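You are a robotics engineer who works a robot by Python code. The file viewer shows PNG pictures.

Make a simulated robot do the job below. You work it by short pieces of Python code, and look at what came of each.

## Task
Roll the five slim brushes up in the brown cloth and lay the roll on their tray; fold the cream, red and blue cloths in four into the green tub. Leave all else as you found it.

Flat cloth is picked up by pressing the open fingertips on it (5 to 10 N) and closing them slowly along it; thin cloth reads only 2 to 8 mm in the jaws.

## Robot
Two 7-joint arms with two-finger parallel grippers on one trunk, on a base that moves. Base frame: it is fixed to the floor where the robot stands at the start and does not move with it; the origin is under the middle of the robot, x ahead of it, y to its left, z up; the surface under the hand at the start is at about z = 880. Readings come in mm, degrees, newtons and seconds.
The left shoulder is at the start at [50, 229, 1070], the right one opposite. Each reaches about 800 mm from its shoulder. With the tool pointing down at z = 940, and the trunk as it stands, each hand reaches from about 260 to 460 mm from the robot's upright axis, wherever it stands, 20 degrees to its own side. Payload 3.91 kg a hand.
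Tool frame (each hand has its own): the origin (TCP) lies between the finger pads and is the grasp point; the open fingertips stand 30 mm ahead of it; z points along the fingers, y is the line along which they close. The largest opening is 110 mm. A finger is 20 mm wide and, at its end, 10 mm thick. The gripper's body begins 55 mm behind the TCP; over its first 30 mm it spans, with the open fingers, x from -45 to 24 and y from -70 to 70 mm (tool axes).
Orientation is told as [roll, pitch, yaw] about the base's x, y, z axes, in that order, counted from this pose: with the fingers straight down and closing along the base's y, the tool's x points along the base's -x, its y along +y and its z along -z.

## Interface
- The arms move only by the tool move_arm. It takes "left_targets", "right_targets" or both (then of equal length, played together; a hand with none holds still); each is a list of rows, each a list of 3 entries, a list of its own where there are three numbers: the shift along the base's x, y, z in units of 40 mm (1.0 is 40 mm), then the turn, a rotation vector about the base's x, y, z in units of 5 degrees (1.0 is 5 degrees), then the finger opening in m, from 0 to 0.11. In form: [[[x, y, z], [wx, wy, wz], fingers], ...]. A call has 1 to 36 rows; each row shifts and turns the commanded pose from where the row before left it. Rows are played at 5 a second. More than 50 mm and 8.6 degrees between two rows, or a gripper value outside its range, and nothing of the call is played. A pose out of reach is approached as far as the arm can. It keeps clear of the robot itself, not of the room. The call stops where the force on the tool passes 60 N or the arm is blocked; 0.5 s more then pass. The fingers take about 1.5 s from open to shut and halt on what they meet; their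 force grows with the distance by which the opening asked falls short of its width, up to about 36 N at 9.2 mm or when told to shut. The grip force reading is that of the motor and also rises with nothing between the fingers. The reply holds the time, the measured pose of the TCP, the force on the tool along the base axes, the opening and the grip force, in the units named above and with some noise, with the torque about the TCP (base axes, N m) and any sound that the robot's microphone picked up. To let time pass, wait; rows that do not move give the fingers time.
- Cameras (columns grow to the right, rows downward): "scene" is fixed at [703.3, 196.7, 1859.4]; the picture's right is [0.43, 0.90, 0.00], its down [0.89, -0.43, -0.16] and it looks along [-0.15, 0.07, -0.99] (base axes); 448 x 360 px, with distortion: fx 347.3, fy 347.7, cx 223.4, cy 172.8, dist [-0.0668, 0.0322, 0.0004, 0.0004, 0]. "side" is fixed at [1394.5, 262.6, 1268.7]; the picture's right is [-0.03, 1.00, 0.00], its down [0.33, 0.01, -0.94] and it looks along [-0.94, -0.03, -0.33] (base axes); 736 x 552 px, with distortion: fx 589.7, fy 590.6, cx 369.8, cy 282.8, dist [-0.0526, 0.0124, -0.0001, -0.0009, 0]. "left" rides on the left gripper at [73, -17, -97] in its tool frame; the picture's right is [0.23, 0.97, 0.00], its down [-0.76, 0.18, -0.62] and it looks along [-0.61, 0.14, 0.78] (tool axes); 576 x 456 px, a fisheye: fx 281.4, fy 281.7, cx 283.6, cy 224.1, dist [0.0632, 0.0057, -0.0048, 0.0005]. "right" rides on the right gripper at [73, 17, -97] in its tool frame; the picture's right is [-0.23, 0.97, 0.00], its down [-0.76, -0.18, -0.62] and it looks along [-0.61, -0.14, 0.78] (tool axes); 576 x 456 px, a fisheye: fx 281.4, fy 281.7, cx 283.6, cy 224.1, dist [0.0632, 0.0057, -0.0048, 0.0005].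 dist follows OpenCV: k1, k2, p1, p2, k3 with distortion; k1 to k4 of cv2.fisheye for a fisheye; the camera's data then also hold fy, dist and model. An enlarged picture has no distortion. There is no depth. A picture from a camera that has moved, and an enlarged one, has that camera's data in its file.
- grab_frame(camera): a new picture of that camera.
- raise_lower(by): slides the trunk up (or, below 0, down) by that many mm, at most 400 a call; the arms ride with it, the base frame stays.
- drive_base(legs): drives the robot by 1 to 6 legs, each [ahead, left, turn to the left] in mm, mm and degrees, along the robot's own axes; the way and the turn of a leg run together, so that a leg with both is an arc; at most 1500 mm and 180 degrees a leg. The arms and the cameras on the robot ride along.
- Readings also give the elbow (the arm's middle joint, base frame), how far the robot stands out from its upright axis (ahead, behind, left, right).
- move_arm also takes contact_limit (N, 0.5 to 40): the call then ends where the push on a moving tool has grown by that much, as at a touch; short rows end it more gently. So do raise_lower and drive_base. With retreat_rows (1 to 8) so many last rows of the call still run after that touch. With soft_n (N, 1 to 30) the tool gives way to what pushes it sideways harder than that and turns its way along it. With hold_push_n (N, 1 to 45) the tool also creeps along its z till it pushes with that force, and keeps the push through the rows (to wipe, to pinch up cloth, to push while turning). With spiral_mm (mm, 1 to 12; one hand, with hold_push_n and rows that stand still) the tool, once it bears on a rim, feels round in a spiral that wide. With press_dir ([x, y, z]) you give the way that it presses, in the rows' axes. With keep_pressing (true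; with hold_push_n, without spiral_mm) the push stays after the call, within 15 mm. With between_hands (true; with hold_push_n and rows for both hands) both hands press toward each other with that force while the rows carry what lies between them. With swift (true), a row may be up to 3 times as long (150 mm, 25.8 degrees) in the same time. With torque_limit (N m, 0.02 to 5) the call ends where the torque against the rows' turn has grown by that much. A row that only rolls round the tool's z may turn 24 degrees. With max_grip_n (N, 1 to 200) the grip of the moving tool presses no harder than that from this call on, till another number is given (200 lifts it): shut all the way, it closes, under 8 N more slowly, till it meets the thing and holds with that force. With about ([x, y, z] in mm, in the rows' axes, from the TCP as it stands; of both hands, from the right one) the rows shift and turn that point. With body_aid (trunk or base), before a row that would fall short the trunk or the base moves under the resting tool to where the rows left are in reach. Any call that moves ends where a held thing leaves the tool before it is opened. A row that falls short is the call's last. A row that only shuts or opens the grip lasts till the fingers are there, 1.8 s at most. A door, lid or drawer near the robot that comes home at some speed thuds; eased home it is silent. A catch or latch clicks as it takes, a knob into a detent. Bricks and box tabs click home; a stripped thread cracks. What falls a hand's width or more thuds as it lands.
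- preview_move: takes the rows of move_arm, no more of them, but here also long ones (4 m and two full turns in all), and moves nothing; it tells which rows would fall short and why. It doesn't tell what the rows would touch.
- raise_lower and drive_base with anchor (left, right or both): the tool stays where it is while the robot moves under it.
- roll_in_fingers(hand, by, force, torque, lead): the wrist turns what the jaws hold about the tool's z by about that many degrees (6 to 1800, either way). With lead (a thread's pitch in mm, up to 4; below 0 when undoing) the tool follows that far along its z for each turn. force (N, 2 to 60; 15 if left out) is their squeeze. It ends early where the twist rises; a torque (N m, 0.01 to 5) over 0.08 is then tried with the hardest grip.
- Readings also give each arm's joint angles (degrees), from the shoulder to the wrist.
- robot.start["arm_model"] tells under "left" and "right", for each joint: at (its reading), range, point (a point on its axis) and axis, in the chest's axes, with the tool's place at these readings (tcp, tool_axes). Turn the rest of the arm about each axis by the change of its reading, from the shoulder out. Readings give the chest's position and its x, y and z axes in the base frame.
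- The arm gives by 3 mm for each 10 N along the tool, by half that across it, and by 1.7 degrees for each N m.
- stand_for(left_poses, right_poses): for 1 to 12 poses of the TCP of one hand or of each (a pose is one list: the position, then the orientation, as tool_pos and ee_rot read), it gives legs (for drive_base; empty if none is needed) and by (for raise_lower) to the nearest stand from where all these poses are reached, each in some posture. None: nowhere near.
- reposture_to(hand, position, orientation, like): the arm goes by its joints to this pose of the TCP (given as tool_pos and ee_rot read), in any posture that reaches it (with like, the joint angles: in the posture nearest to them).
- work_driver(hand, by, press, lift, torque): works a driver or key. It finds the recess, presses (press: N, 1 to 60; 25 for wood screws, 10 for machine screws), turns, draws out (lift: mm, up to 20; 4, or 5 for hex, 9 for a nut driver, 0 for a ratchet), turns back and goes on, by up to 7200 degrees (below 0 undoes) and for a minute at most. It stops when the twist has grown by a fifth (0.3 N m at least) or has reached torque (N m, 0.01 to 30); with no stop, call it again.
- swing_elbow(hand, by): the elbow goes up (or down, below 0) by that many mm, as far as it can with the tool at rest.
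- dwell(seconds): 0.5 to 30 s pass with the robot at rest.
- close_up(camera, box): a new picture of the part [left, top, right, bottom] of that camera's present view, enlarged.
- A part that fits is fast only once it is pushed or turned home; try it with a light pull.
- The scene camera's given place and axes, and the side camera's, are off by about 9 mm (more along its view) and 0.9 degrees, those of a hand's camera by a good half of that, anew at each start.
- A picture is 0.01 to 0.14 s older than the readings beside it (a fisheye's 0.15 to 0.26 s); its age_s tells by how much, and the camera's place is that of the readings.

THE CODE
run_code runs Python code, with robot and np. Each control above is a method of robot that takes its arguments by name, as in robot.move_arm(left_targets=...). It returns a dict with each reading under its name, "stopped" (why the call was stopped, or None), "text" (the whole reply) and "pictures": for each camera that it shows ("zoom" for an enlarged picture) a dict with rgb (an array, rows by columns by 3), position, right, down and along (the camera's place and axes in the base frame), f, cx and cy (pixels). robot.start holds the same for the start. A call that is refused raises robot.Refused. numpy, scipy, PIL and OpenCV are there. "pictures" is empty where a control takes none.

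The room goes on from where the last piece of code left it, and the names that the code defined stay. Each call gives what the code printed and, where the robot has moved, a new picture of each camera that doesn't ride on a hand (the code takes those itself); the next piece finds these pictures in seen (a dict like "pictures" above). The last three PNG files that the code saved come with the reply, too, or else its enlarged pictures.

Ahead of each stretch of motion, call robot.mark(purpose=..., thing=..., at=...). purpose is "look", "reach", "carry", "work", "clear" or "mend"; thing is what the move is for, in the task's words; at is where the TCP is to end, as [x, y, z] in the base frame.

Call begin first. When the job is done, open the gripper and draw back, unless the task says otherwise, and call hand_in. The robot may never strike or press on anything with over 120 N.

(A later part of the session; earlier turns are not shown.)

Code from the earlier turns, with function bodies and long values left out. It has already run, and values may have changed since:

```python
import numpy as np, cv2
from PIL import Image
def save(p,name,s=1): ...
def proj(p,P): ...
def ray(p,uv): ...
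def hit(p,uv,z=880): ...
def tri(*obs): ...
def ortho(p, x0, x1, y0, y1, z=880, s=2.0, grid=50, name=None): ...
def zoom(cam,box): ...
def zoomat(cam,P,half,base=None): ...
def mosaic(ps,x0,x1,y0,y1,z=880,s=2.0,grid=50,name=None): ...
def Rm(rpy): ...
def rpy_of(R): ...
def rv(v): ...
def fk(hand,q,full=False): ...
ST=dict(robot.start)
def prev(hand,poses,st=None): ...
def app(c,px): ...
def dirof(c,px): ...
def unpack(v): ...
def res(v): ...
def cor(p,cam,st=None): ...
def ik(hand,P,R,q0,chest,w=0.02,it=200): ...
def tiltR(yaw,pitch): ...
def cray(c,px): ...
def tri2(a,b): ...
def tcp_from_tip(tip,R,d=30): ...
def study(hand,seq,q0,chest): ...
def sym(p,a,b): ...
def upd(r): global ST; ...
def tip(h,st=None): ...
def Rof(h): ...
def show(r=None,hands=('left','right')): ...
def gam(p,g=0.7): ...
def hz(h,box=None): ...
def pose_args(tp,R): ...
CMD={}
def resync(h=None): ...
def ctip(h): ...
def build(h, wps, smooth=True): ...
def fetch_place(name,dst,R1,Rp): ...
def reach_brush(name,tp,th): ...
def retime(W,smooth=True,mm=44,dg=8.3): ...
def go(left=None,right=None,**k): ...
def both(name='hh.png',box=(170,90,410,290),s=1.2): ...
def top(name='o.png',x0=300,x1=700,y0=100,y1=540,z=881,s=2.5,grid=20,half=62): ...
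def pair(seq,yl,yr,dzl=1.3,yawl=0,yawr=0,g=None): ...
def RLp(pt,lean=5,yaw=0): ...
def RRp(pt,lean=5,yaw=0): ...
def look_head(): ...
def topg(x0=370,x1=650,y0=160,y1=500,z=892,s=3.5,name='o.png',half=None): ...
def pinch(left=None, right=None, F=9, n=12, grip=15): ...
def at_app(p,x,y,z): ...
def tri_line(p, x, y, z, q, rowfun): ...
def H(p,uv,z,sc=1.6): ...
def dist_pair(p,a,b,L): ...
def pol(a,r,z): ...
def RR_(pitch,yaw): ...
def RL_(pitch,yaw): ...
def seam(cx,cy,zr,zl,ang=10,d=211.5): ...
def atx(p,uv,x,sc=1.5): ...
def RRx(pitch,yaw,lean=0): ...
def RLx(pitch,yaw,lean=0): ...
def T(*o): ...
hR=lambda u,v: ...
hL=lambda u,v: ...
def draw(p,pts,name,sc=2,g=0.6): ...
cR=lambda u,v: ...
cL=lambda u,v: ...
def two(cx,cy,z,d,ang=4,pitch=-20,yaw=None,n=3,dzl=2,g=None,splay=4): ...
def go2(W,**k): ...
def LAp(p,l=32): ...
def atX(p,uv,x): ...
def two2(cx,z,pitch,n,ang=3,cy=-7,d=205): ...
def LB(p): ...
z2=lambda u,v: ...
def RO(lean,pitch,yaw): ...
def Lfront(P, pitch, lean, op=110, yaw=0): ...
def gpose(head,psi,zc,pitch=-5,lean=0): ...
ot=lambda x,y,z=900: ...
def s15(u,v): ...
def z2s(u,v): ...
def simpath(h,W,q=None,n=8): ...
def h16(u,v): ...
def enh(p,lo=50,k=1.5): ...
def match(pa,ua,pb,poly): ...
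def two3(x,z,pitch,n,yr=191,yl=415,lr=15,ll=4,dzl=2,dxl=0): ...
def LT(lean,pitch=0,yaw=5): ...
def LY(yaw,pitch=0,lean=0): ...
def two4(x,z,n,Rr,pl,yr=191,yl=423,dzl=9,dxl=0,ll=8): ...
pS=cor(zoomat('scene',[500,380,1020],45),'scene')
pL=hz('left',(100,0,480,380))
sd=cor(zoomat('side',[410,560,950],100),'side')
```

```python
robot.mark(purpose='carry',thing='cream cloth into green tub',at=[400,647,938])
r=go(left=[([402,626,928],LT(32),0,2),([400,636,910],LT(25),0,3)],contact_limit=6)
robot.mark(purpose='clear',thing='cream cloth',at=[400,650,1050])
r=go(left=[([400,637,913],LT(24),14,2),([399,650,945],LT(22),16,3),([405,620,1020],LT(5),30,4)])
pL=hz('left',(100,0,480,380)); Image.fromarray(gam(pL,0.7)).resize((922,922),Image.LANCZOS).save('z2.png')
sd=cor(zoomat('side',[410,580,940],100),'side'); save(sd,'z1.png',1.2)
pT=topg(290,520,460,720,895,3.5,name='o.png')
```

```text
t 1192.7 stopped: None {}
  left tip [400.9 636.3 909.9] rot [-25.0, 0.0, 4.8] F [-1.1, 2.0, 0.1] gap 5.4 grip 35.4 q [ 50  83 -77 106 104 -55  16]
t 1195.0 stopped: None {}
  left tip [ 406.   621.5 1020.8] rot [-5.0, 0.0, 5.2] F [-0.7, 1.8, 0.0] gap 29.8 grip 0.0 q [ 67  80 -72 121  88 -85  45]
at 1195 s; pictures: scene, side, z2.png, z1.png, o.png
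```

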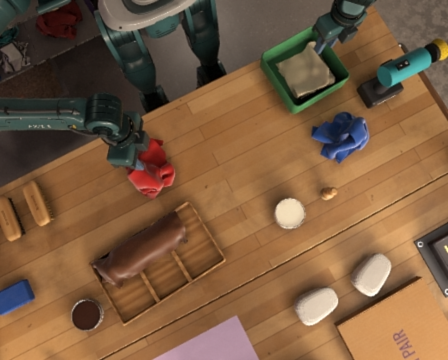

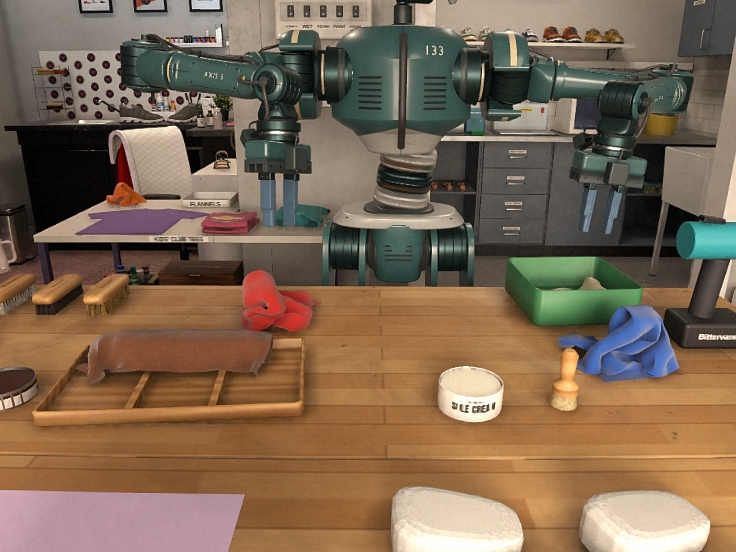

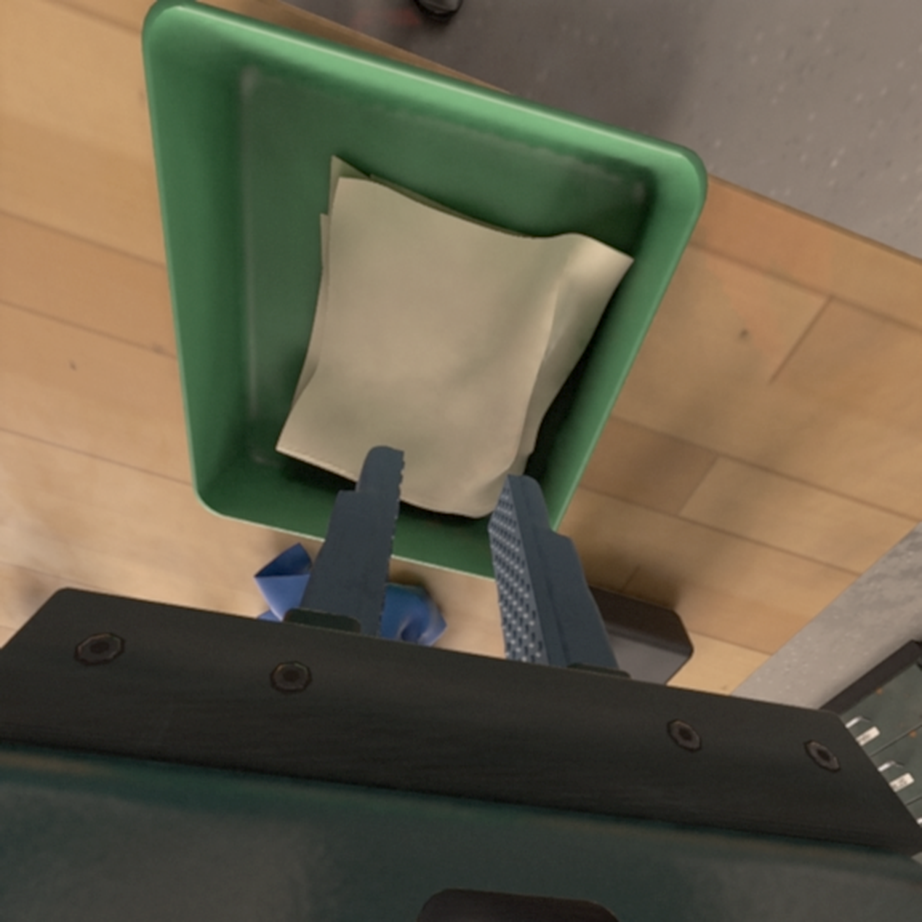

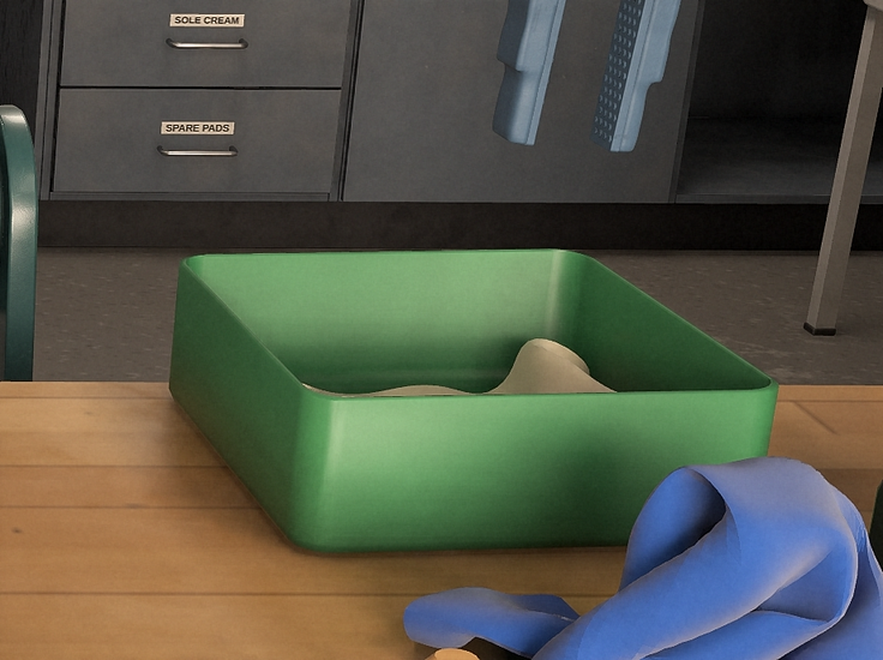

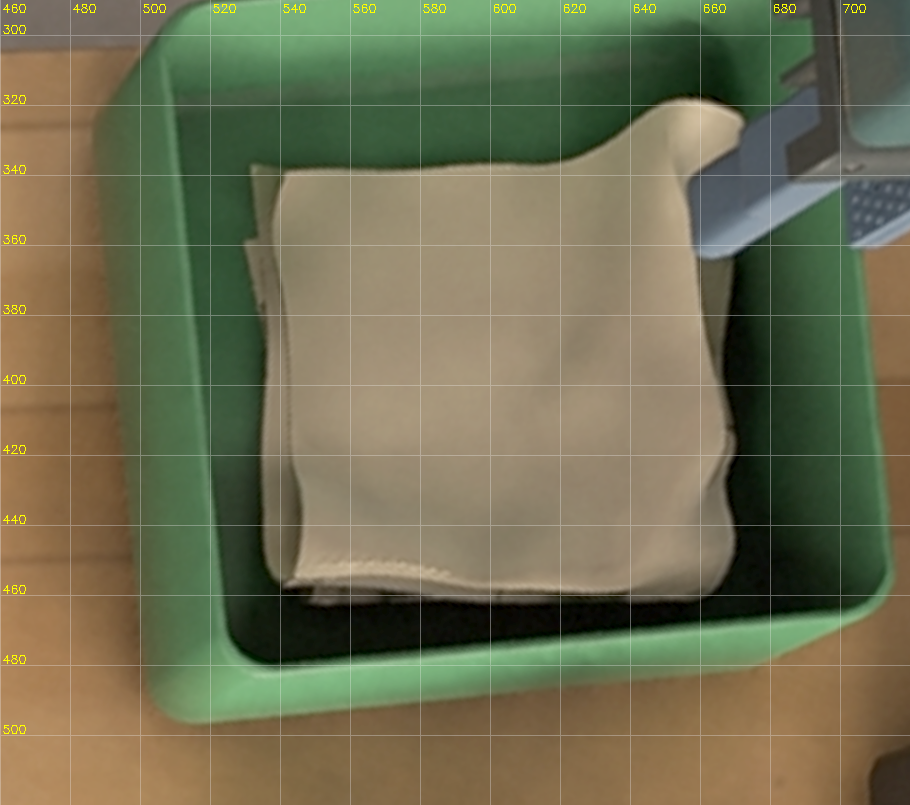

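```python
resync(); CMD['left'][2]=30; CMD['right'][2]=40
robot.mark(purpose='reach',thing='red cloth',at=[398,100,985])
r=go(right=[([425,98,1000],RO(0,-4,100),44,4),([398,100,955],RO(0,0,126),46,4)])
pR=hz('right',(150,60,430,340)); Image.fromarray(gam(pR,0.7)).resize((922,922),Image.LANCZOS).save('z2.png')
sd=cor(zoomat('side',[410,100,915],45),'side'); save(sd,'z1.png',1.5)
```

```text
t 1197.4 stopped: None {}
  right tip [397.7 100.1 955.1] rot [-0.2, 0.2, 125.9] F [0.2, -0.4, -0.2] gap 44.9 grip 0.0 q [  88   52 -108  122   78  -74  -54]
at 1197 s; pictures: scene, side, z2.png, z1.png
```

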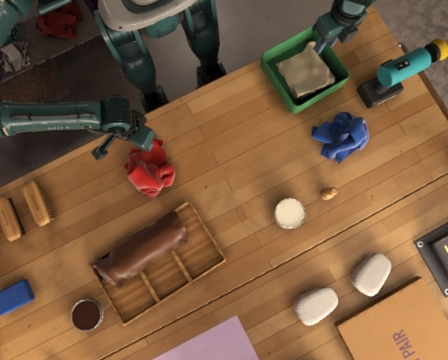

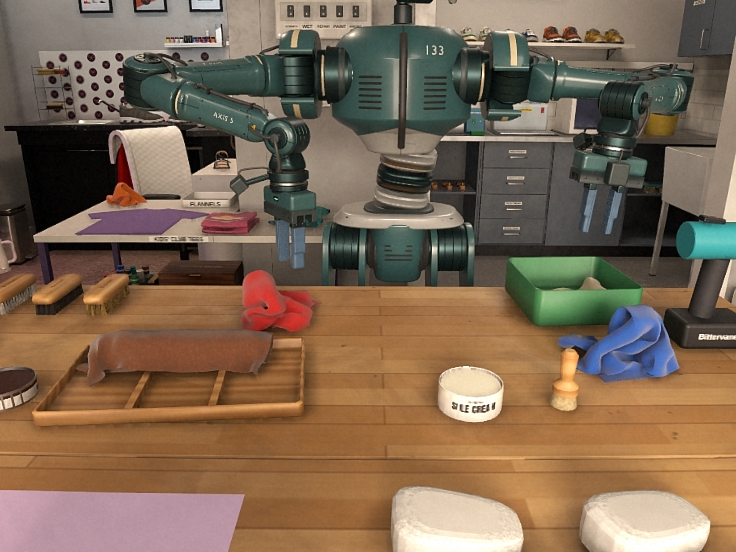

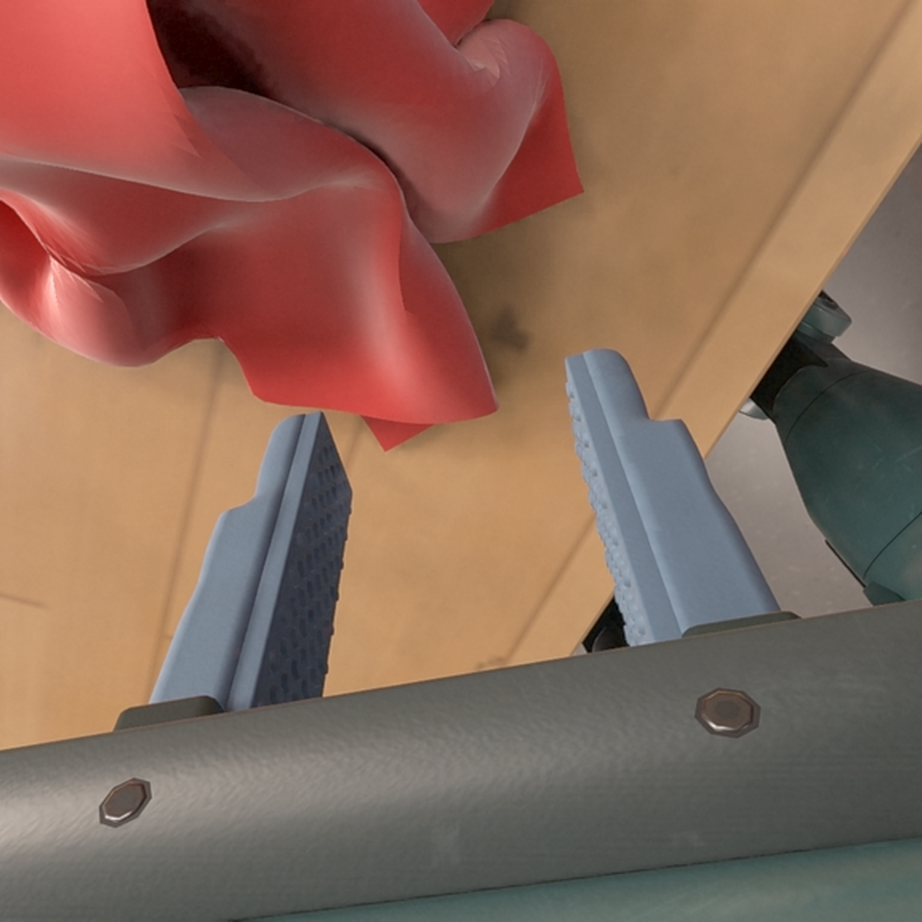

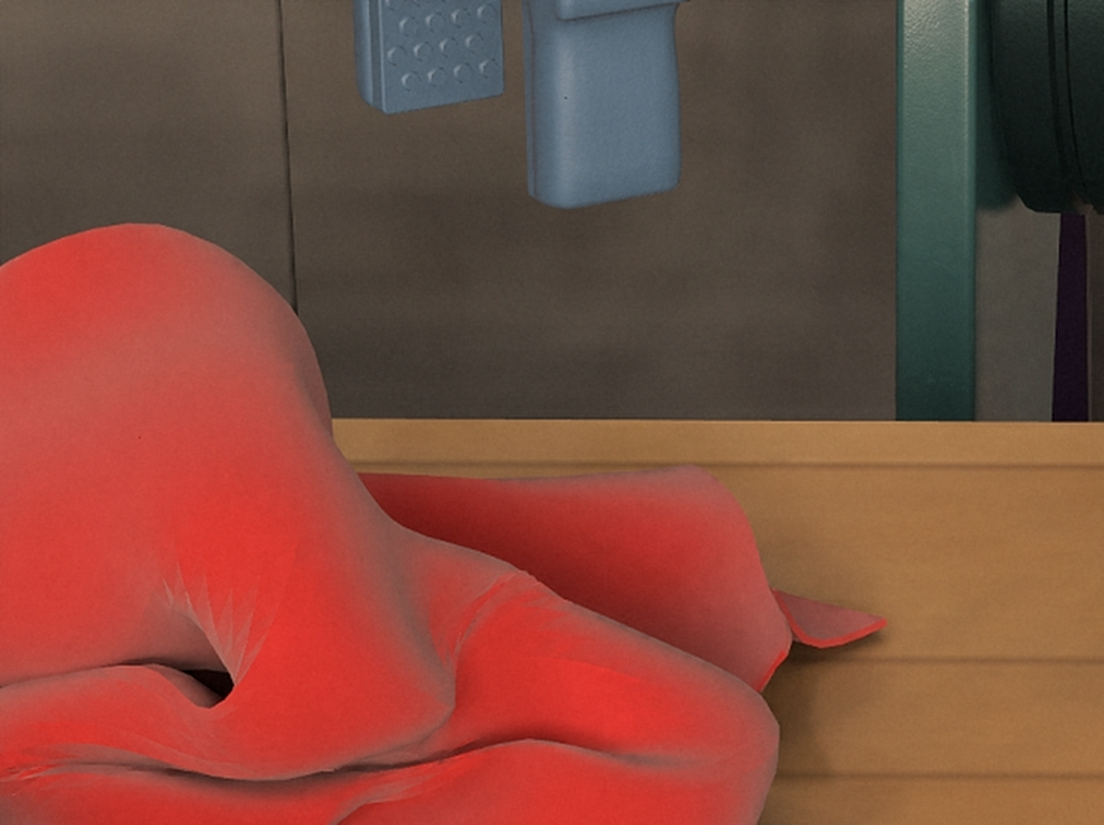

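```python
print('R1',T((sd,s15(886,624)),(pR,h16(386,450))))
e=np.array([(497,408),(470,418),(440,423),(400,422),(360,415),(300,405),(255,398)])/1.6
for q in [(700,467),(735,500),(755,550),(775,595)]: print(q,match(sd,s15(*q),pR,e))
for q in [(400,250),(402,300),(410,340),(430,380)]: print(q,hit(pR,h16(*q),905))
```

```text
R1 (array([400. , 144.7, 881. ]), [1.8, 1.8])
(700, 467) (array([378.8, 113.5, 896.6]), 0.4, array([497., 408.]))
(735, 500) (array([378.6, 118.1, 891. ]), 0.0, array([489., 411.]))
(755, 550) (array([374.3, 120.5, 881.5]), 0.2, array([497., 408.]))
(775, 595) (array([372.2, 123.5, 873.7]), 0.7, array([497., 408.]))
(400, 250) [418.7  82.4 905. ]
(402, 300) [414.1  93.  905. ]
(410, 340) [408.7 101.5 905. ]
(430, 380) [400.2 109.5 905. ]
at 1197 s; pictures: none, as the robot has not moved
```

```python
robot.mark(purpose='reach',thing='red cloth',at=[399,104,916])
r=go(right=[([399,104,886],RO(0,0,126),44,4)],quiet=True)
r=go(right=[(None,None,0,1)])
robot.mark(purpose='carry',thing='red cloth',at=[485,240,1330])
r=go(right=[([412,110,1000],RO(0,-3,120),0,5),([455,170,1170],RO(0,-8,105),0,6),([490,240,1300],RO(0,-14,90),0,6)],
     left=[([430,590,1060],rv([-15,0,0])@RR_(0,-10),32,5),([475,510,1120],rv([-50,0,0])@RR_(0,-55),34,6),([495,425,1140],RLx(0,0,82),36,6)])
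print(ST['left_elbow'],ST['right_elbow'])
robot.dwell(seconds=1.5)
sd=cor(zoomat('side',[490,300,1130],170),'side'); save(sd,'z1.png',1.5)
pL=hz('left'); save(pL,'z2.png',1.6)
pS=cor(zoomat('scene',[490,260,1130],55),'scene'); save(pS,'o.png',2)
```

```text
t 1199.7 stopped: None {}
  right tip [399.2 103.5 885.9] rot [-0.2, 0.2, 125.9] F [0.1, -0.3, 0.1] gap 2.6 grip 35.9 q [  81   48 -112  116   70  -67  -53]
t 1204.2 stopped: None {}
  left tip [ 494.9  424.1 1139.5] rot [2.7, -81.9, -92.6] F [-2.1, 2.1, 0.0] gap 35.7 grip 0.0 q [ 45  58 -48  96 147 -62 -82]
  right tip [ 490.1  240.6 1299.8] rot [-13.9, 0.2, 89.9] F [0.1, -0.5, -1.0] gap 2.6 grip 36.5 q [ 122   21  -86   90  107 -100  -20]
[223.1, 771.0, 1154.0] [336.0, -35.8, 1428.0]
at 1207 s; pictures: scene, side, z1.png, z2.png, o.png
```

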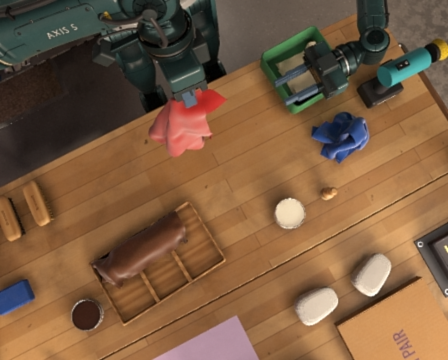

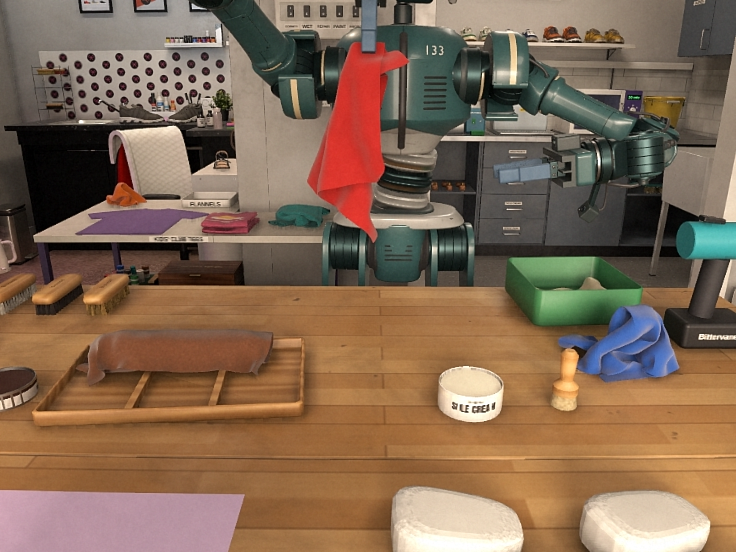

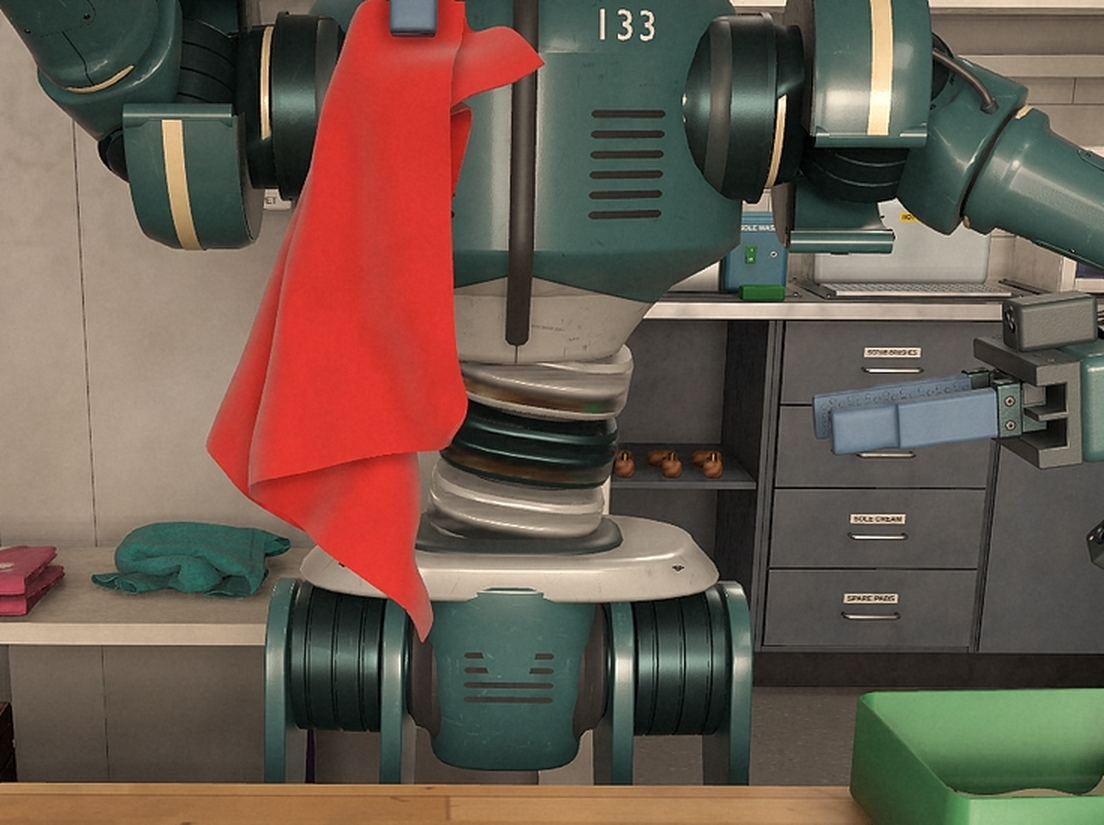

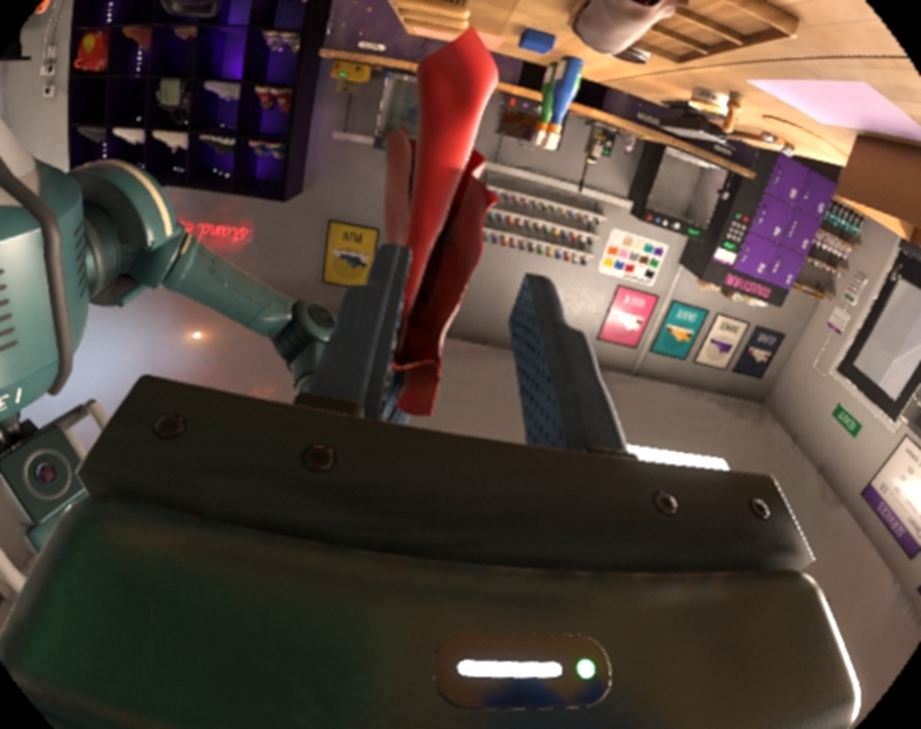

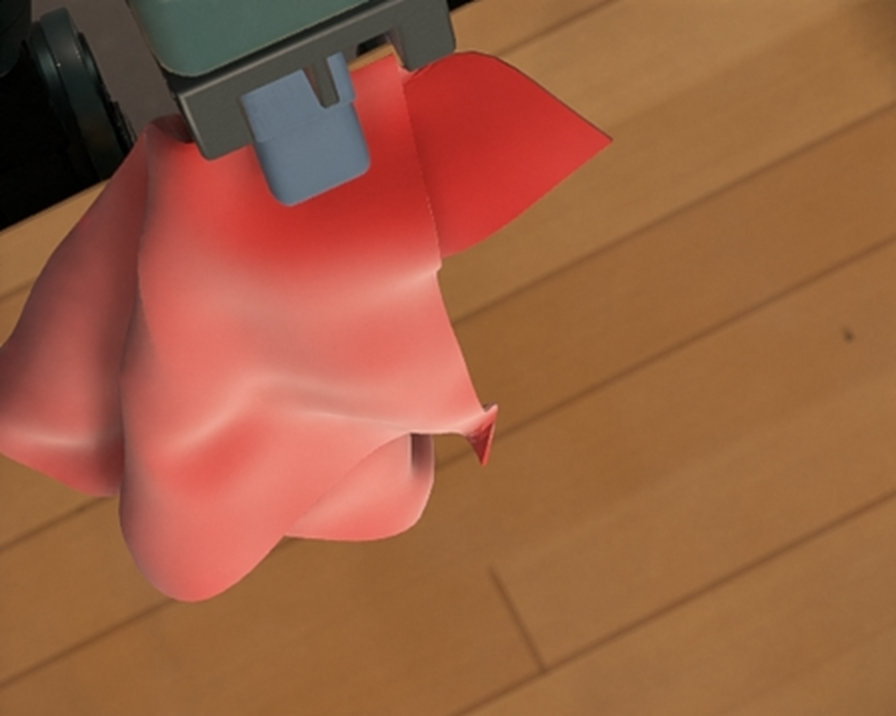

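```python
sdz=cor(zoomat('side',[490,275,1280],45),'side'); save(sdz,'z1.png',1.5)
print('tip',T((sd,s15(543,63)),(pS,z2s(612,140))))
lo=np.array([(612,140),(560,182),(500,230),(440,258)])/2
for q in [(520,74),(490,88),(460,101)]: print('low',match(sd,s15(*q),pS,lo))
up=np.array([(612,140),(560,95),(500,58),(460,52),(415,68)])/2
for q in [(530,43),(505,28),(480,30)]: print('up',match(sd,s15(*q),pS,up))
print('R4',T((sd,s15(450,447)),(pS,z2s(485,464))))
```

```text
tip (array([ 510.9,  289.3, 1290.4]), [0.2, 0.2])
low (array([ 512.1,  279.4, 1285.8]), 0.2, array([457., 138.]))
low (array([ 513.8,  266.2, 1280. ]), 0.1, array([414., 173.]))
low (array([ 513.3,  253.2, 1274.5]), 0.2, array([369., 198.]))
up (array([ 502.4,  283.5, 1298.7]), 0.0, array([454.,  81.]))
up (array([ 489.7,  272.5, 1305.3]), 0.1, array([393.,  45.]))
up (array([ 485.3,  261.3, 1304.6]), 0.0, array([345.,  50.]))
R4 (array([ 520.2,  249.8, 1123.4]), [0.4, 0.4])
at 1208 s; pictures: z1.png
```

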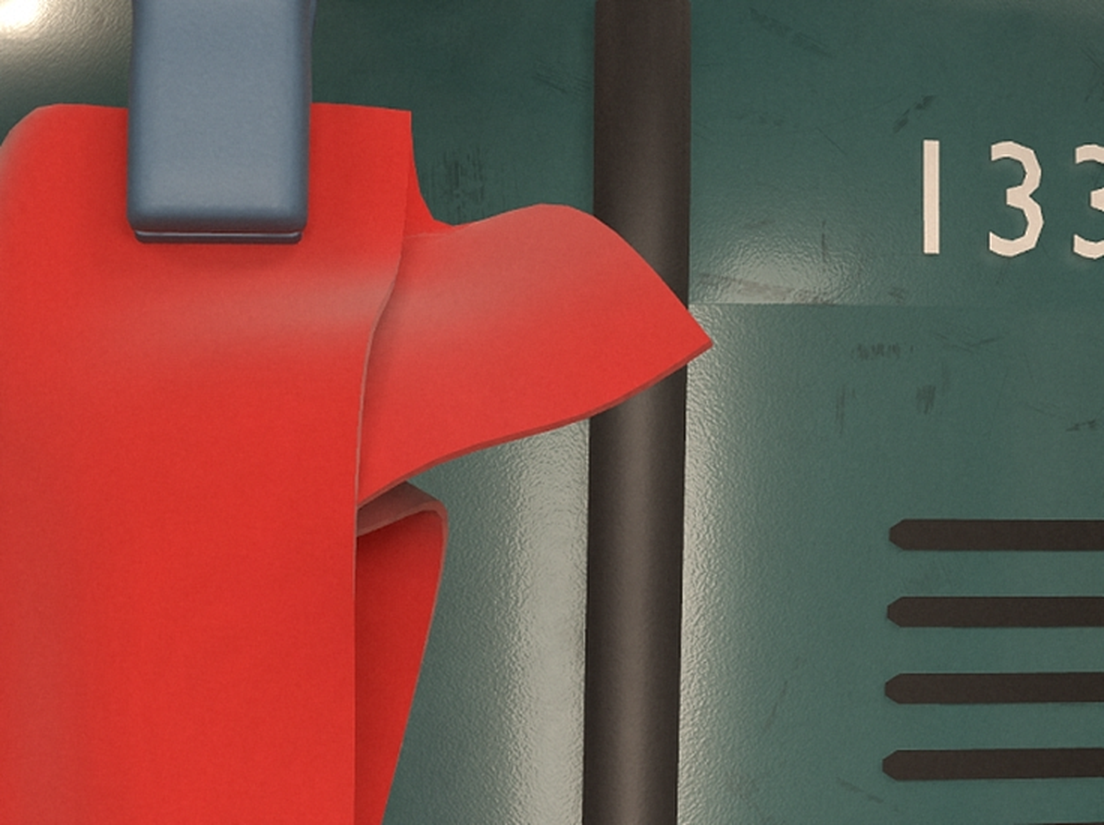

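```python
def unit(v): v=np.array(v,float); return v/np.linalg.norm(v)
def facegrip(tipP,e2,e1,ins=10,depth=27,off=11):
    # tool z along edge e2 (turned ins degrees into the cloth), cloth on the side away from the camera
    e2=unit(e2); e1=unit(np.array(e1,float)-e2*(np.array(e1,float)@e2)); a=np.radians(ins)
    z=np.cos(a)*e2+np.sin(a)*e1; x=-(np.cos(a)*e1-np.sin(a)*e2); y=np.cross(z,x)
    R=np.stack([x,y,z],1); P=np.array(tipP,float)+depth*e2+off*e1-5.5*x+[0,0,2]
    return P,R
P,R=facegrip([511,289.3,1290.4],[0.08,-0.91,-0.40],[-0.69,-0.55,0.48],ins=12,depth=25,off=13)
print(P,R,rpy_of(R))
q=simpath('left',[(P-R[:,2]*50,R)])
robot.mark(purpose='reach',thing='red cloth corner',at=list(P-R[:,2]*75))
r=go(left=[([500,375,1235],RLx(-22,0,82),32,5),(P-R[:,2]*42,R,26,5)])
print(ST['left_elbow'])
pL=hz('left',(190,90,390,290)); Image.fromarray(gam(pL,0.7)).resize((922,922),Image.LANCZOS).save('z2.png')
sdz=cor(zoomat('side',[500,290,1285],45),'side'); save(sdz,'z1.png',1.5)
```

```text
[ 499.5  261.5 1293.8] [[ 0.7  0.7 -0.1]
 [ 0.1 -0.2 -1. ]
 [-0.7  0.7 -0.3]] [  59.3  -36.3 -154.8]
[ 503.  310. 1307.] [ 62.  25. -26.  95. 110. -80. -80.] 0.0 0.0 elbow [ 345.  642. 1153.]
t 1210.6 stopped: None {}
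  left tip [ 502.4  300.9 1304.4] rot [58.8, -36.0, -154.7] F [-2.3, 2.1, 0.0] gap 26.7 grip 0.0 q [ 81  41 -55 101 117 -60 -77]
[329.0, 709.0, 1242.9]
at 1211 s; pictures: scene, side, z2.png, z1.png
```

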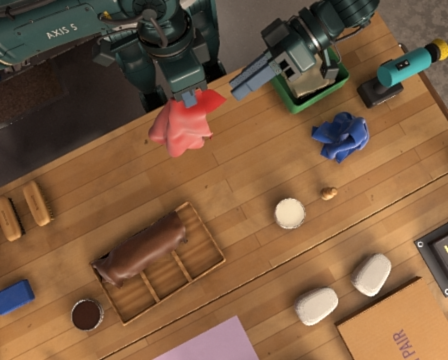

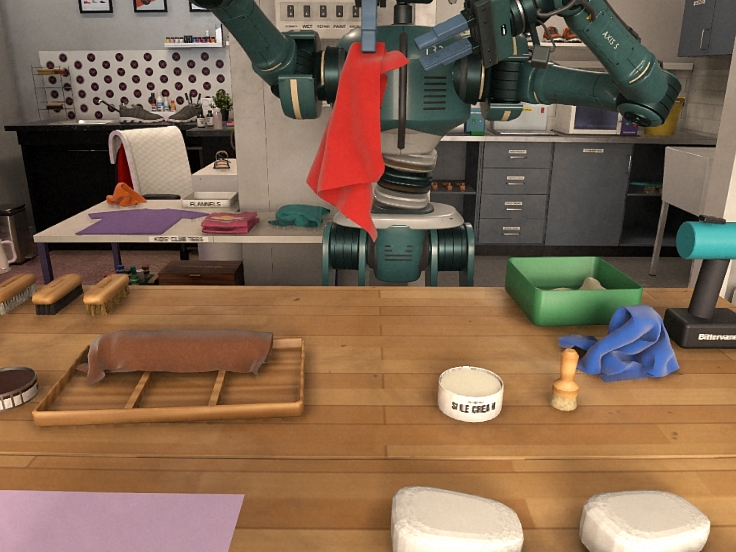

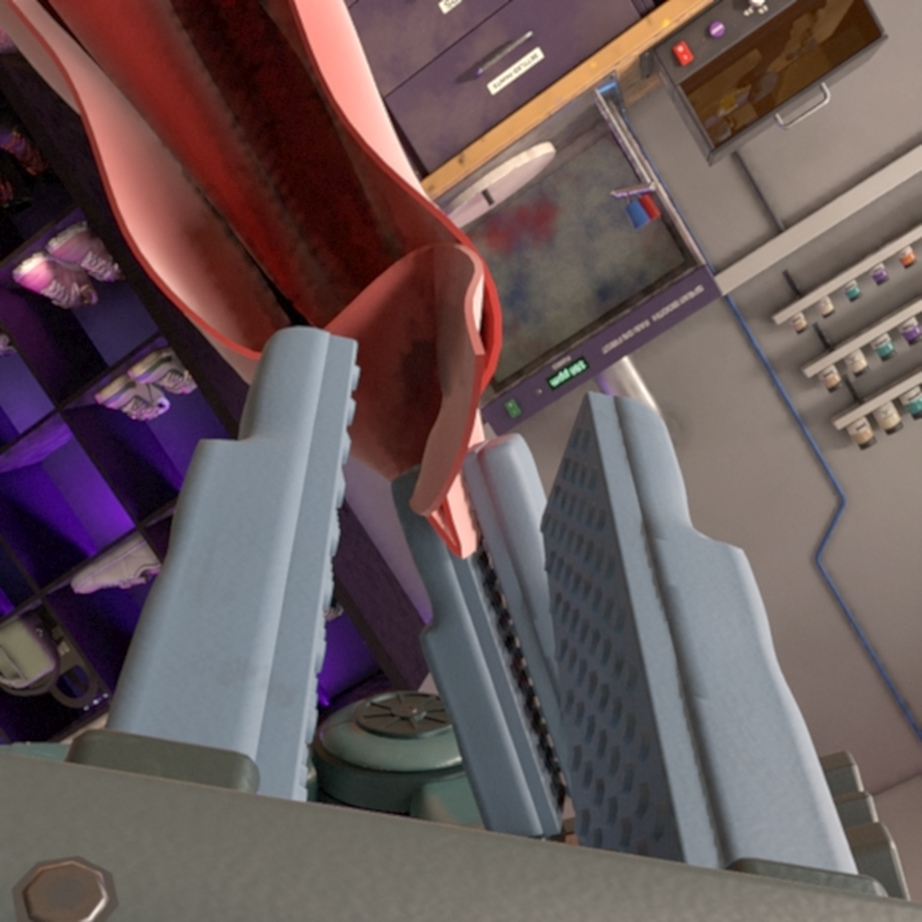

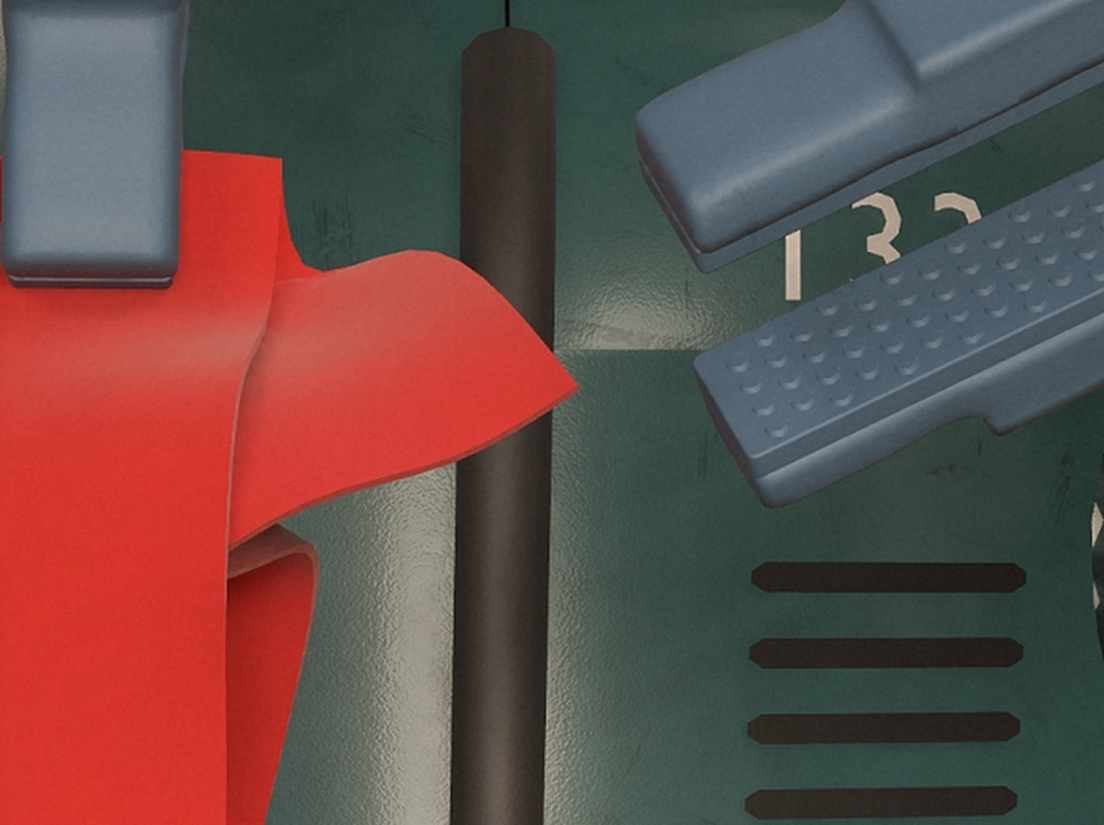

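```python
robot.mark(purpose='reach',thing='red cloth corner',at=list(P-R[:,2]*29))
r=go(left=[(P+R[:,2]*1.5+[0,0,-1],R,22,4)],quiet=True)
r=go(left=[(None,None,0,1)])
sdz=cor(zoomat('side',[500,290,1285],45),'side'); save(sdz,'o.png',1.0)
assert ST['left_finger_gap']>0.6
robot.mark(purpose='carry',thing='red cloth',at=[490,335,1335])
r=go(right=[(None,None,24,1)],quiet=True)
r=go(left=[([498,290,1297],RLx(-35,0,58),0,3),([495,335,1305],RLx(-15,0,10),0,7)],
     right=[([486,205,1318],RRx(-14,0,14),26,3),([480,130,1220],RRx(-5,-10,55),30,7)])
print(ST['left_elbow'],ST['right_elbow'])
robot.dwell(seconds=1.0)
sd=cor(zoomat('side',[490,300,1140],170),'side'); save(sd,'z1.png',1.5)
pS=cor(zoomat('scene',[490,310,1130],55),'scene'); save(pS,'z2.png',2)
```

```text
t 1212.5 stopped: None {}
  left tip [ 499.7  259.4 1292. ] rot [59.5, -35.7, -154.9] F [-0.4, 1.4, 1.1] gap 2.0 grip 36.3 q [ 81  37 -59 102 112 -55 -73]
t 1216.2 stopped: None {}
  left tip [ 493.9  334.1 1304.9] rot [15.4, -9.2, -93.0] F [-0.9, 1.5, -0.4] gap 1.9 grip 35.9 q [114  27 -77  93 103 -98 -21]
  right tip [ 480.7  129.7 1220.2] rot [-9.2, -54.6, 87.3] F [0.1, -0.1, 0.3] gap 29.6 grip 0.0 q [ 87  71 -73 112 127 -58 -47]
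[345.1, 638.0, 1394.1] [205.9, -227.1, 1269.9]
at 1218 s; pictures: scene, side, o.png, z1.png, z2.png
```

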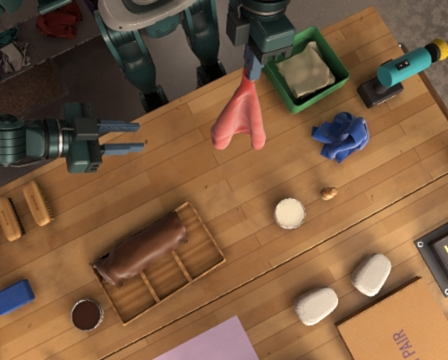

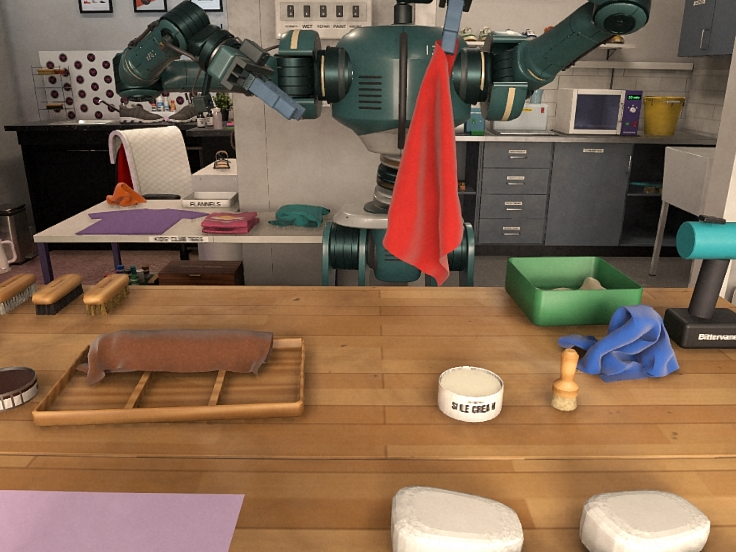

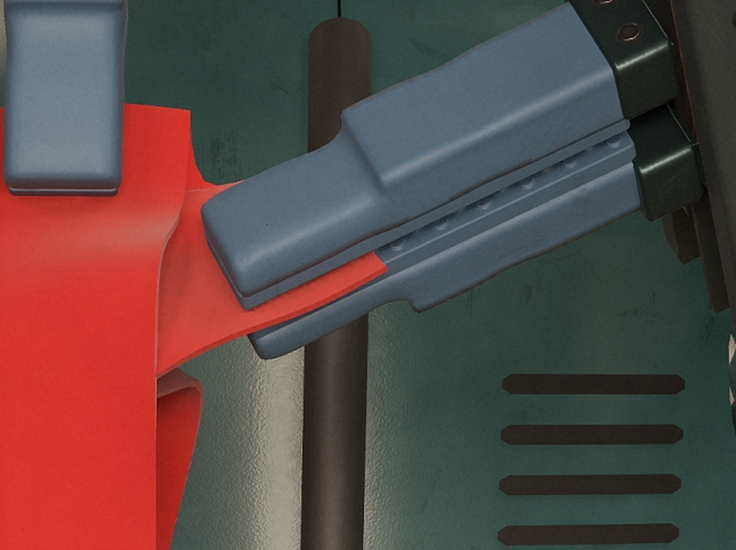

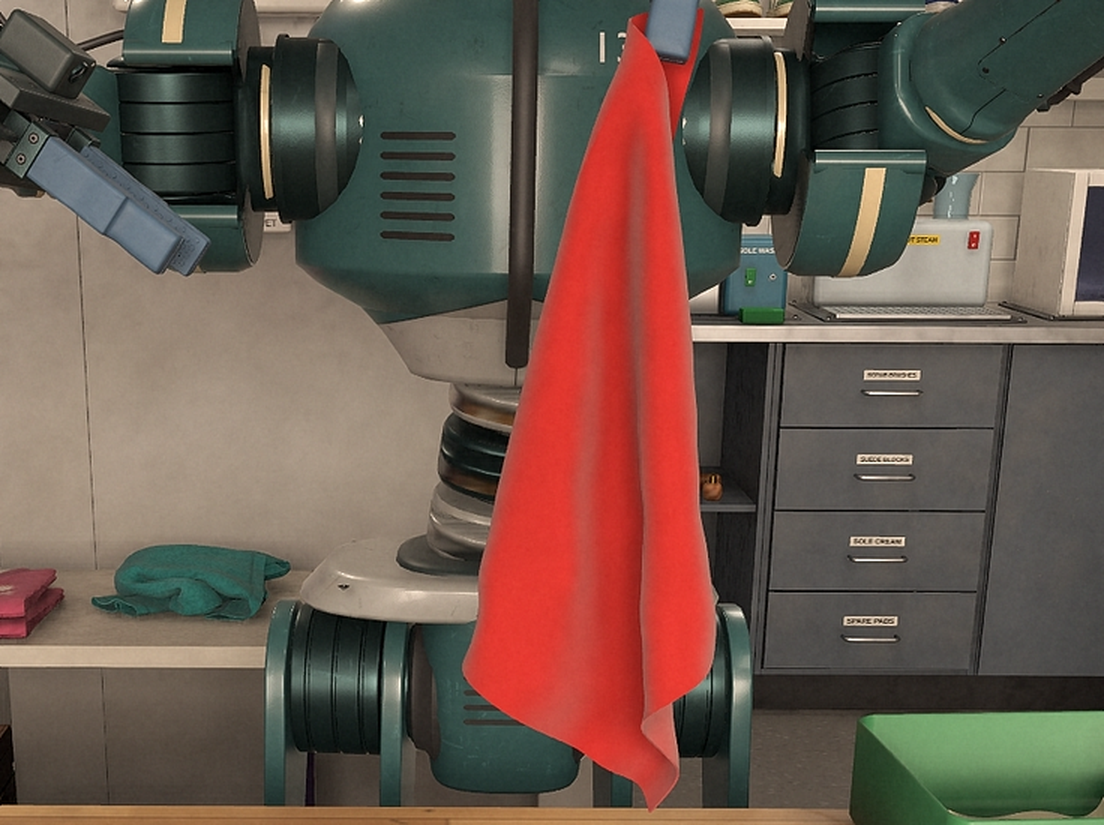

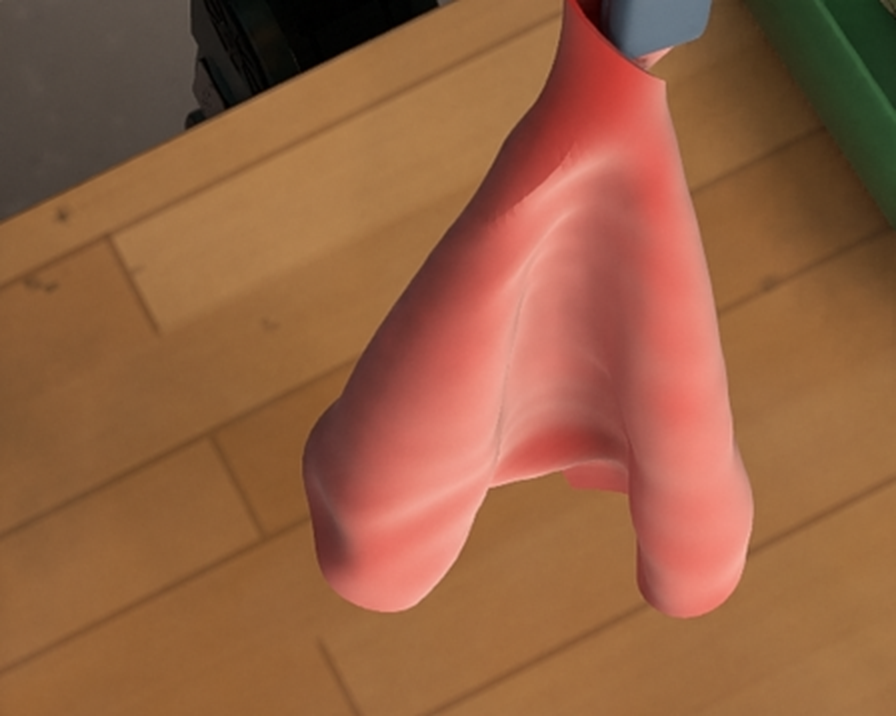

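```python
pL=hz('left',(160,25,340,205)); Image.fromarray(gam(pL,0.7)).resize((922,922),Image.LANCZOS).save('z1.png')
pR=hz('right',(130,20,370,260)); Image.fromarray(gam(pR,0.7)).resize((922,922),Image.LANCZOS).save('z2.png')
```

```text
at 1220 s; pictures: z1.png, z2.png
```

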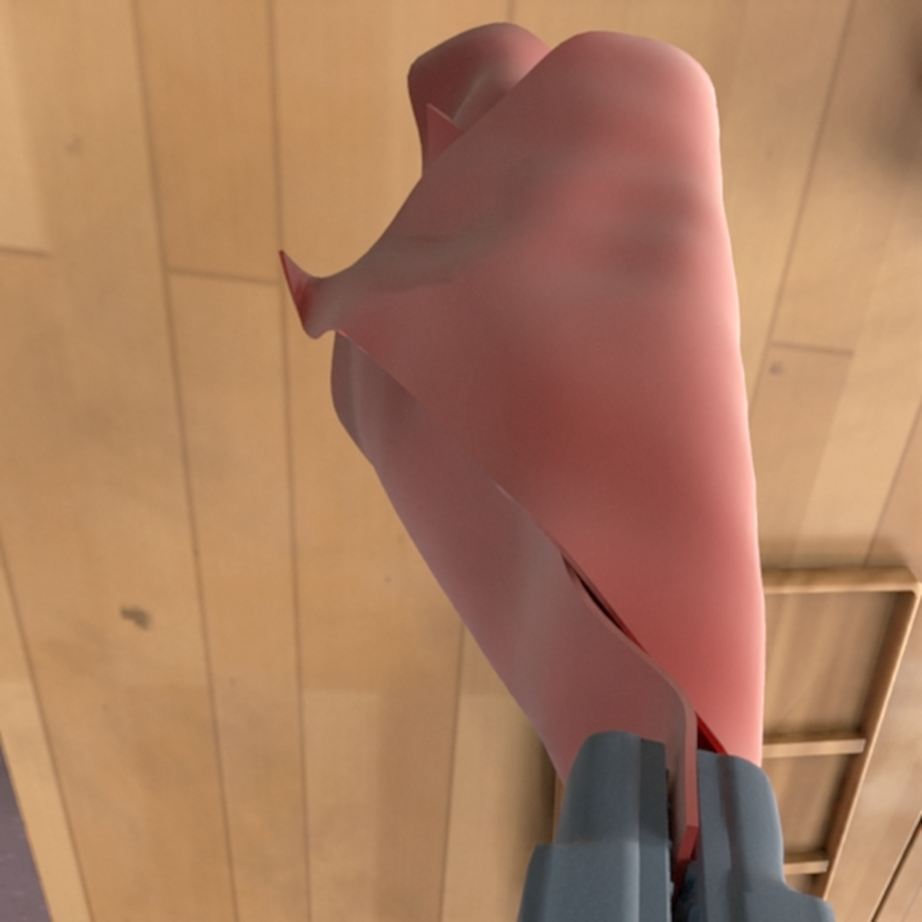

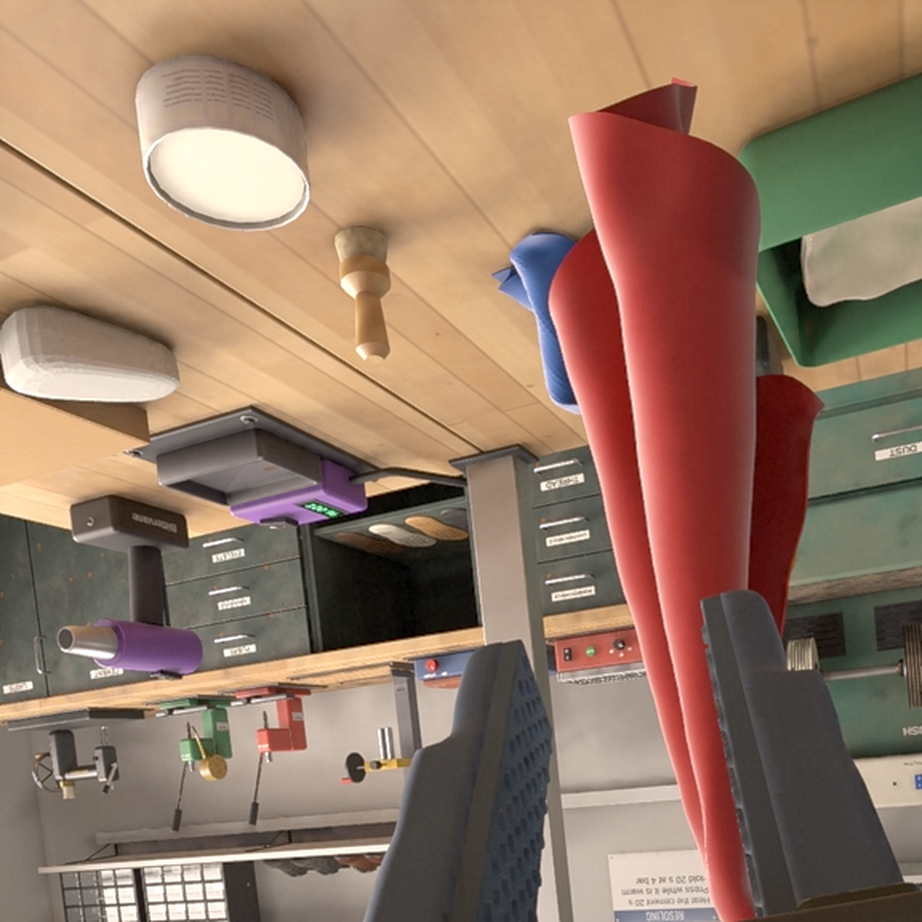

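```python
Rl=rv([0,-12,0])@Rm([0,0,52])
q=simpath('left',[([510,330,1315],rv([0,-13,0])@Rm([0,0,-20])),([520,330,1325],Rl)])
robot.mark(purpose='reach',thing='red cloth second corner',at=[440,200,1075])
r=go(left=[([508,332,1315],rv([0,-13,0])@Rm([0,0,-20]),0,9),([520,330,1325],Rl,0,9)],
     right=[([465,170,1140],RRx(0,-18,72),28,9),([455,228,1075],RRx(0,-30,88),28,9)])
print(ST['left_elbow'],ST['right_elbow'])
robot.dwell(seconds=1.5)
sd=cor(zoomat('side',[510,320,1110],130),'side'); save(sd,'z1.png',1.5)
pR=hz('right',(130,20,450,340)); Image.fromarray(gam(pR,0.7)).resize((922,922),Image.LANCZOS).save('z2.png')
pL=hz('left',(160,25,340,205)); Image.fromarray(gam(pL,0.7)).resize((922,922),Image.LANCZOS).save('o.png')
```

```text
[ 510  330 1315] [125.  24. -89.  94. 101. -90.  52.] 0.0 0.0 elbow [ 324.  624. 1441.]
[ 520  330 1325] [132.  11. -99.  79. 108. -99. 117.] 0.0 0.0 elbow [ 317.  557. 1475.]
t 1224.8 stopped: None {}
  left tip [ 519.9  329.2 1324.6] rot [-9.6, -7.0, 52.2] F [-0.5, 1.3, 0.0] gap 1.9 grip 36.2 q [ 126   15  -91   76  111 -100  114]
  right tip [ 455.5  227.3 1074.4] rot [0.7, -87.9, 59.0] F [0.4, -0.6, 0.1] gap 29.6 grip 0.1 q [ 18  57 -48 123 141  -7 -92]
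[335.1, 578.0, 1446.9] [152.9, -192.0, 1101.1]
at 1227 s; pictures: scene, side, z1.png, z2.png, o.png
```

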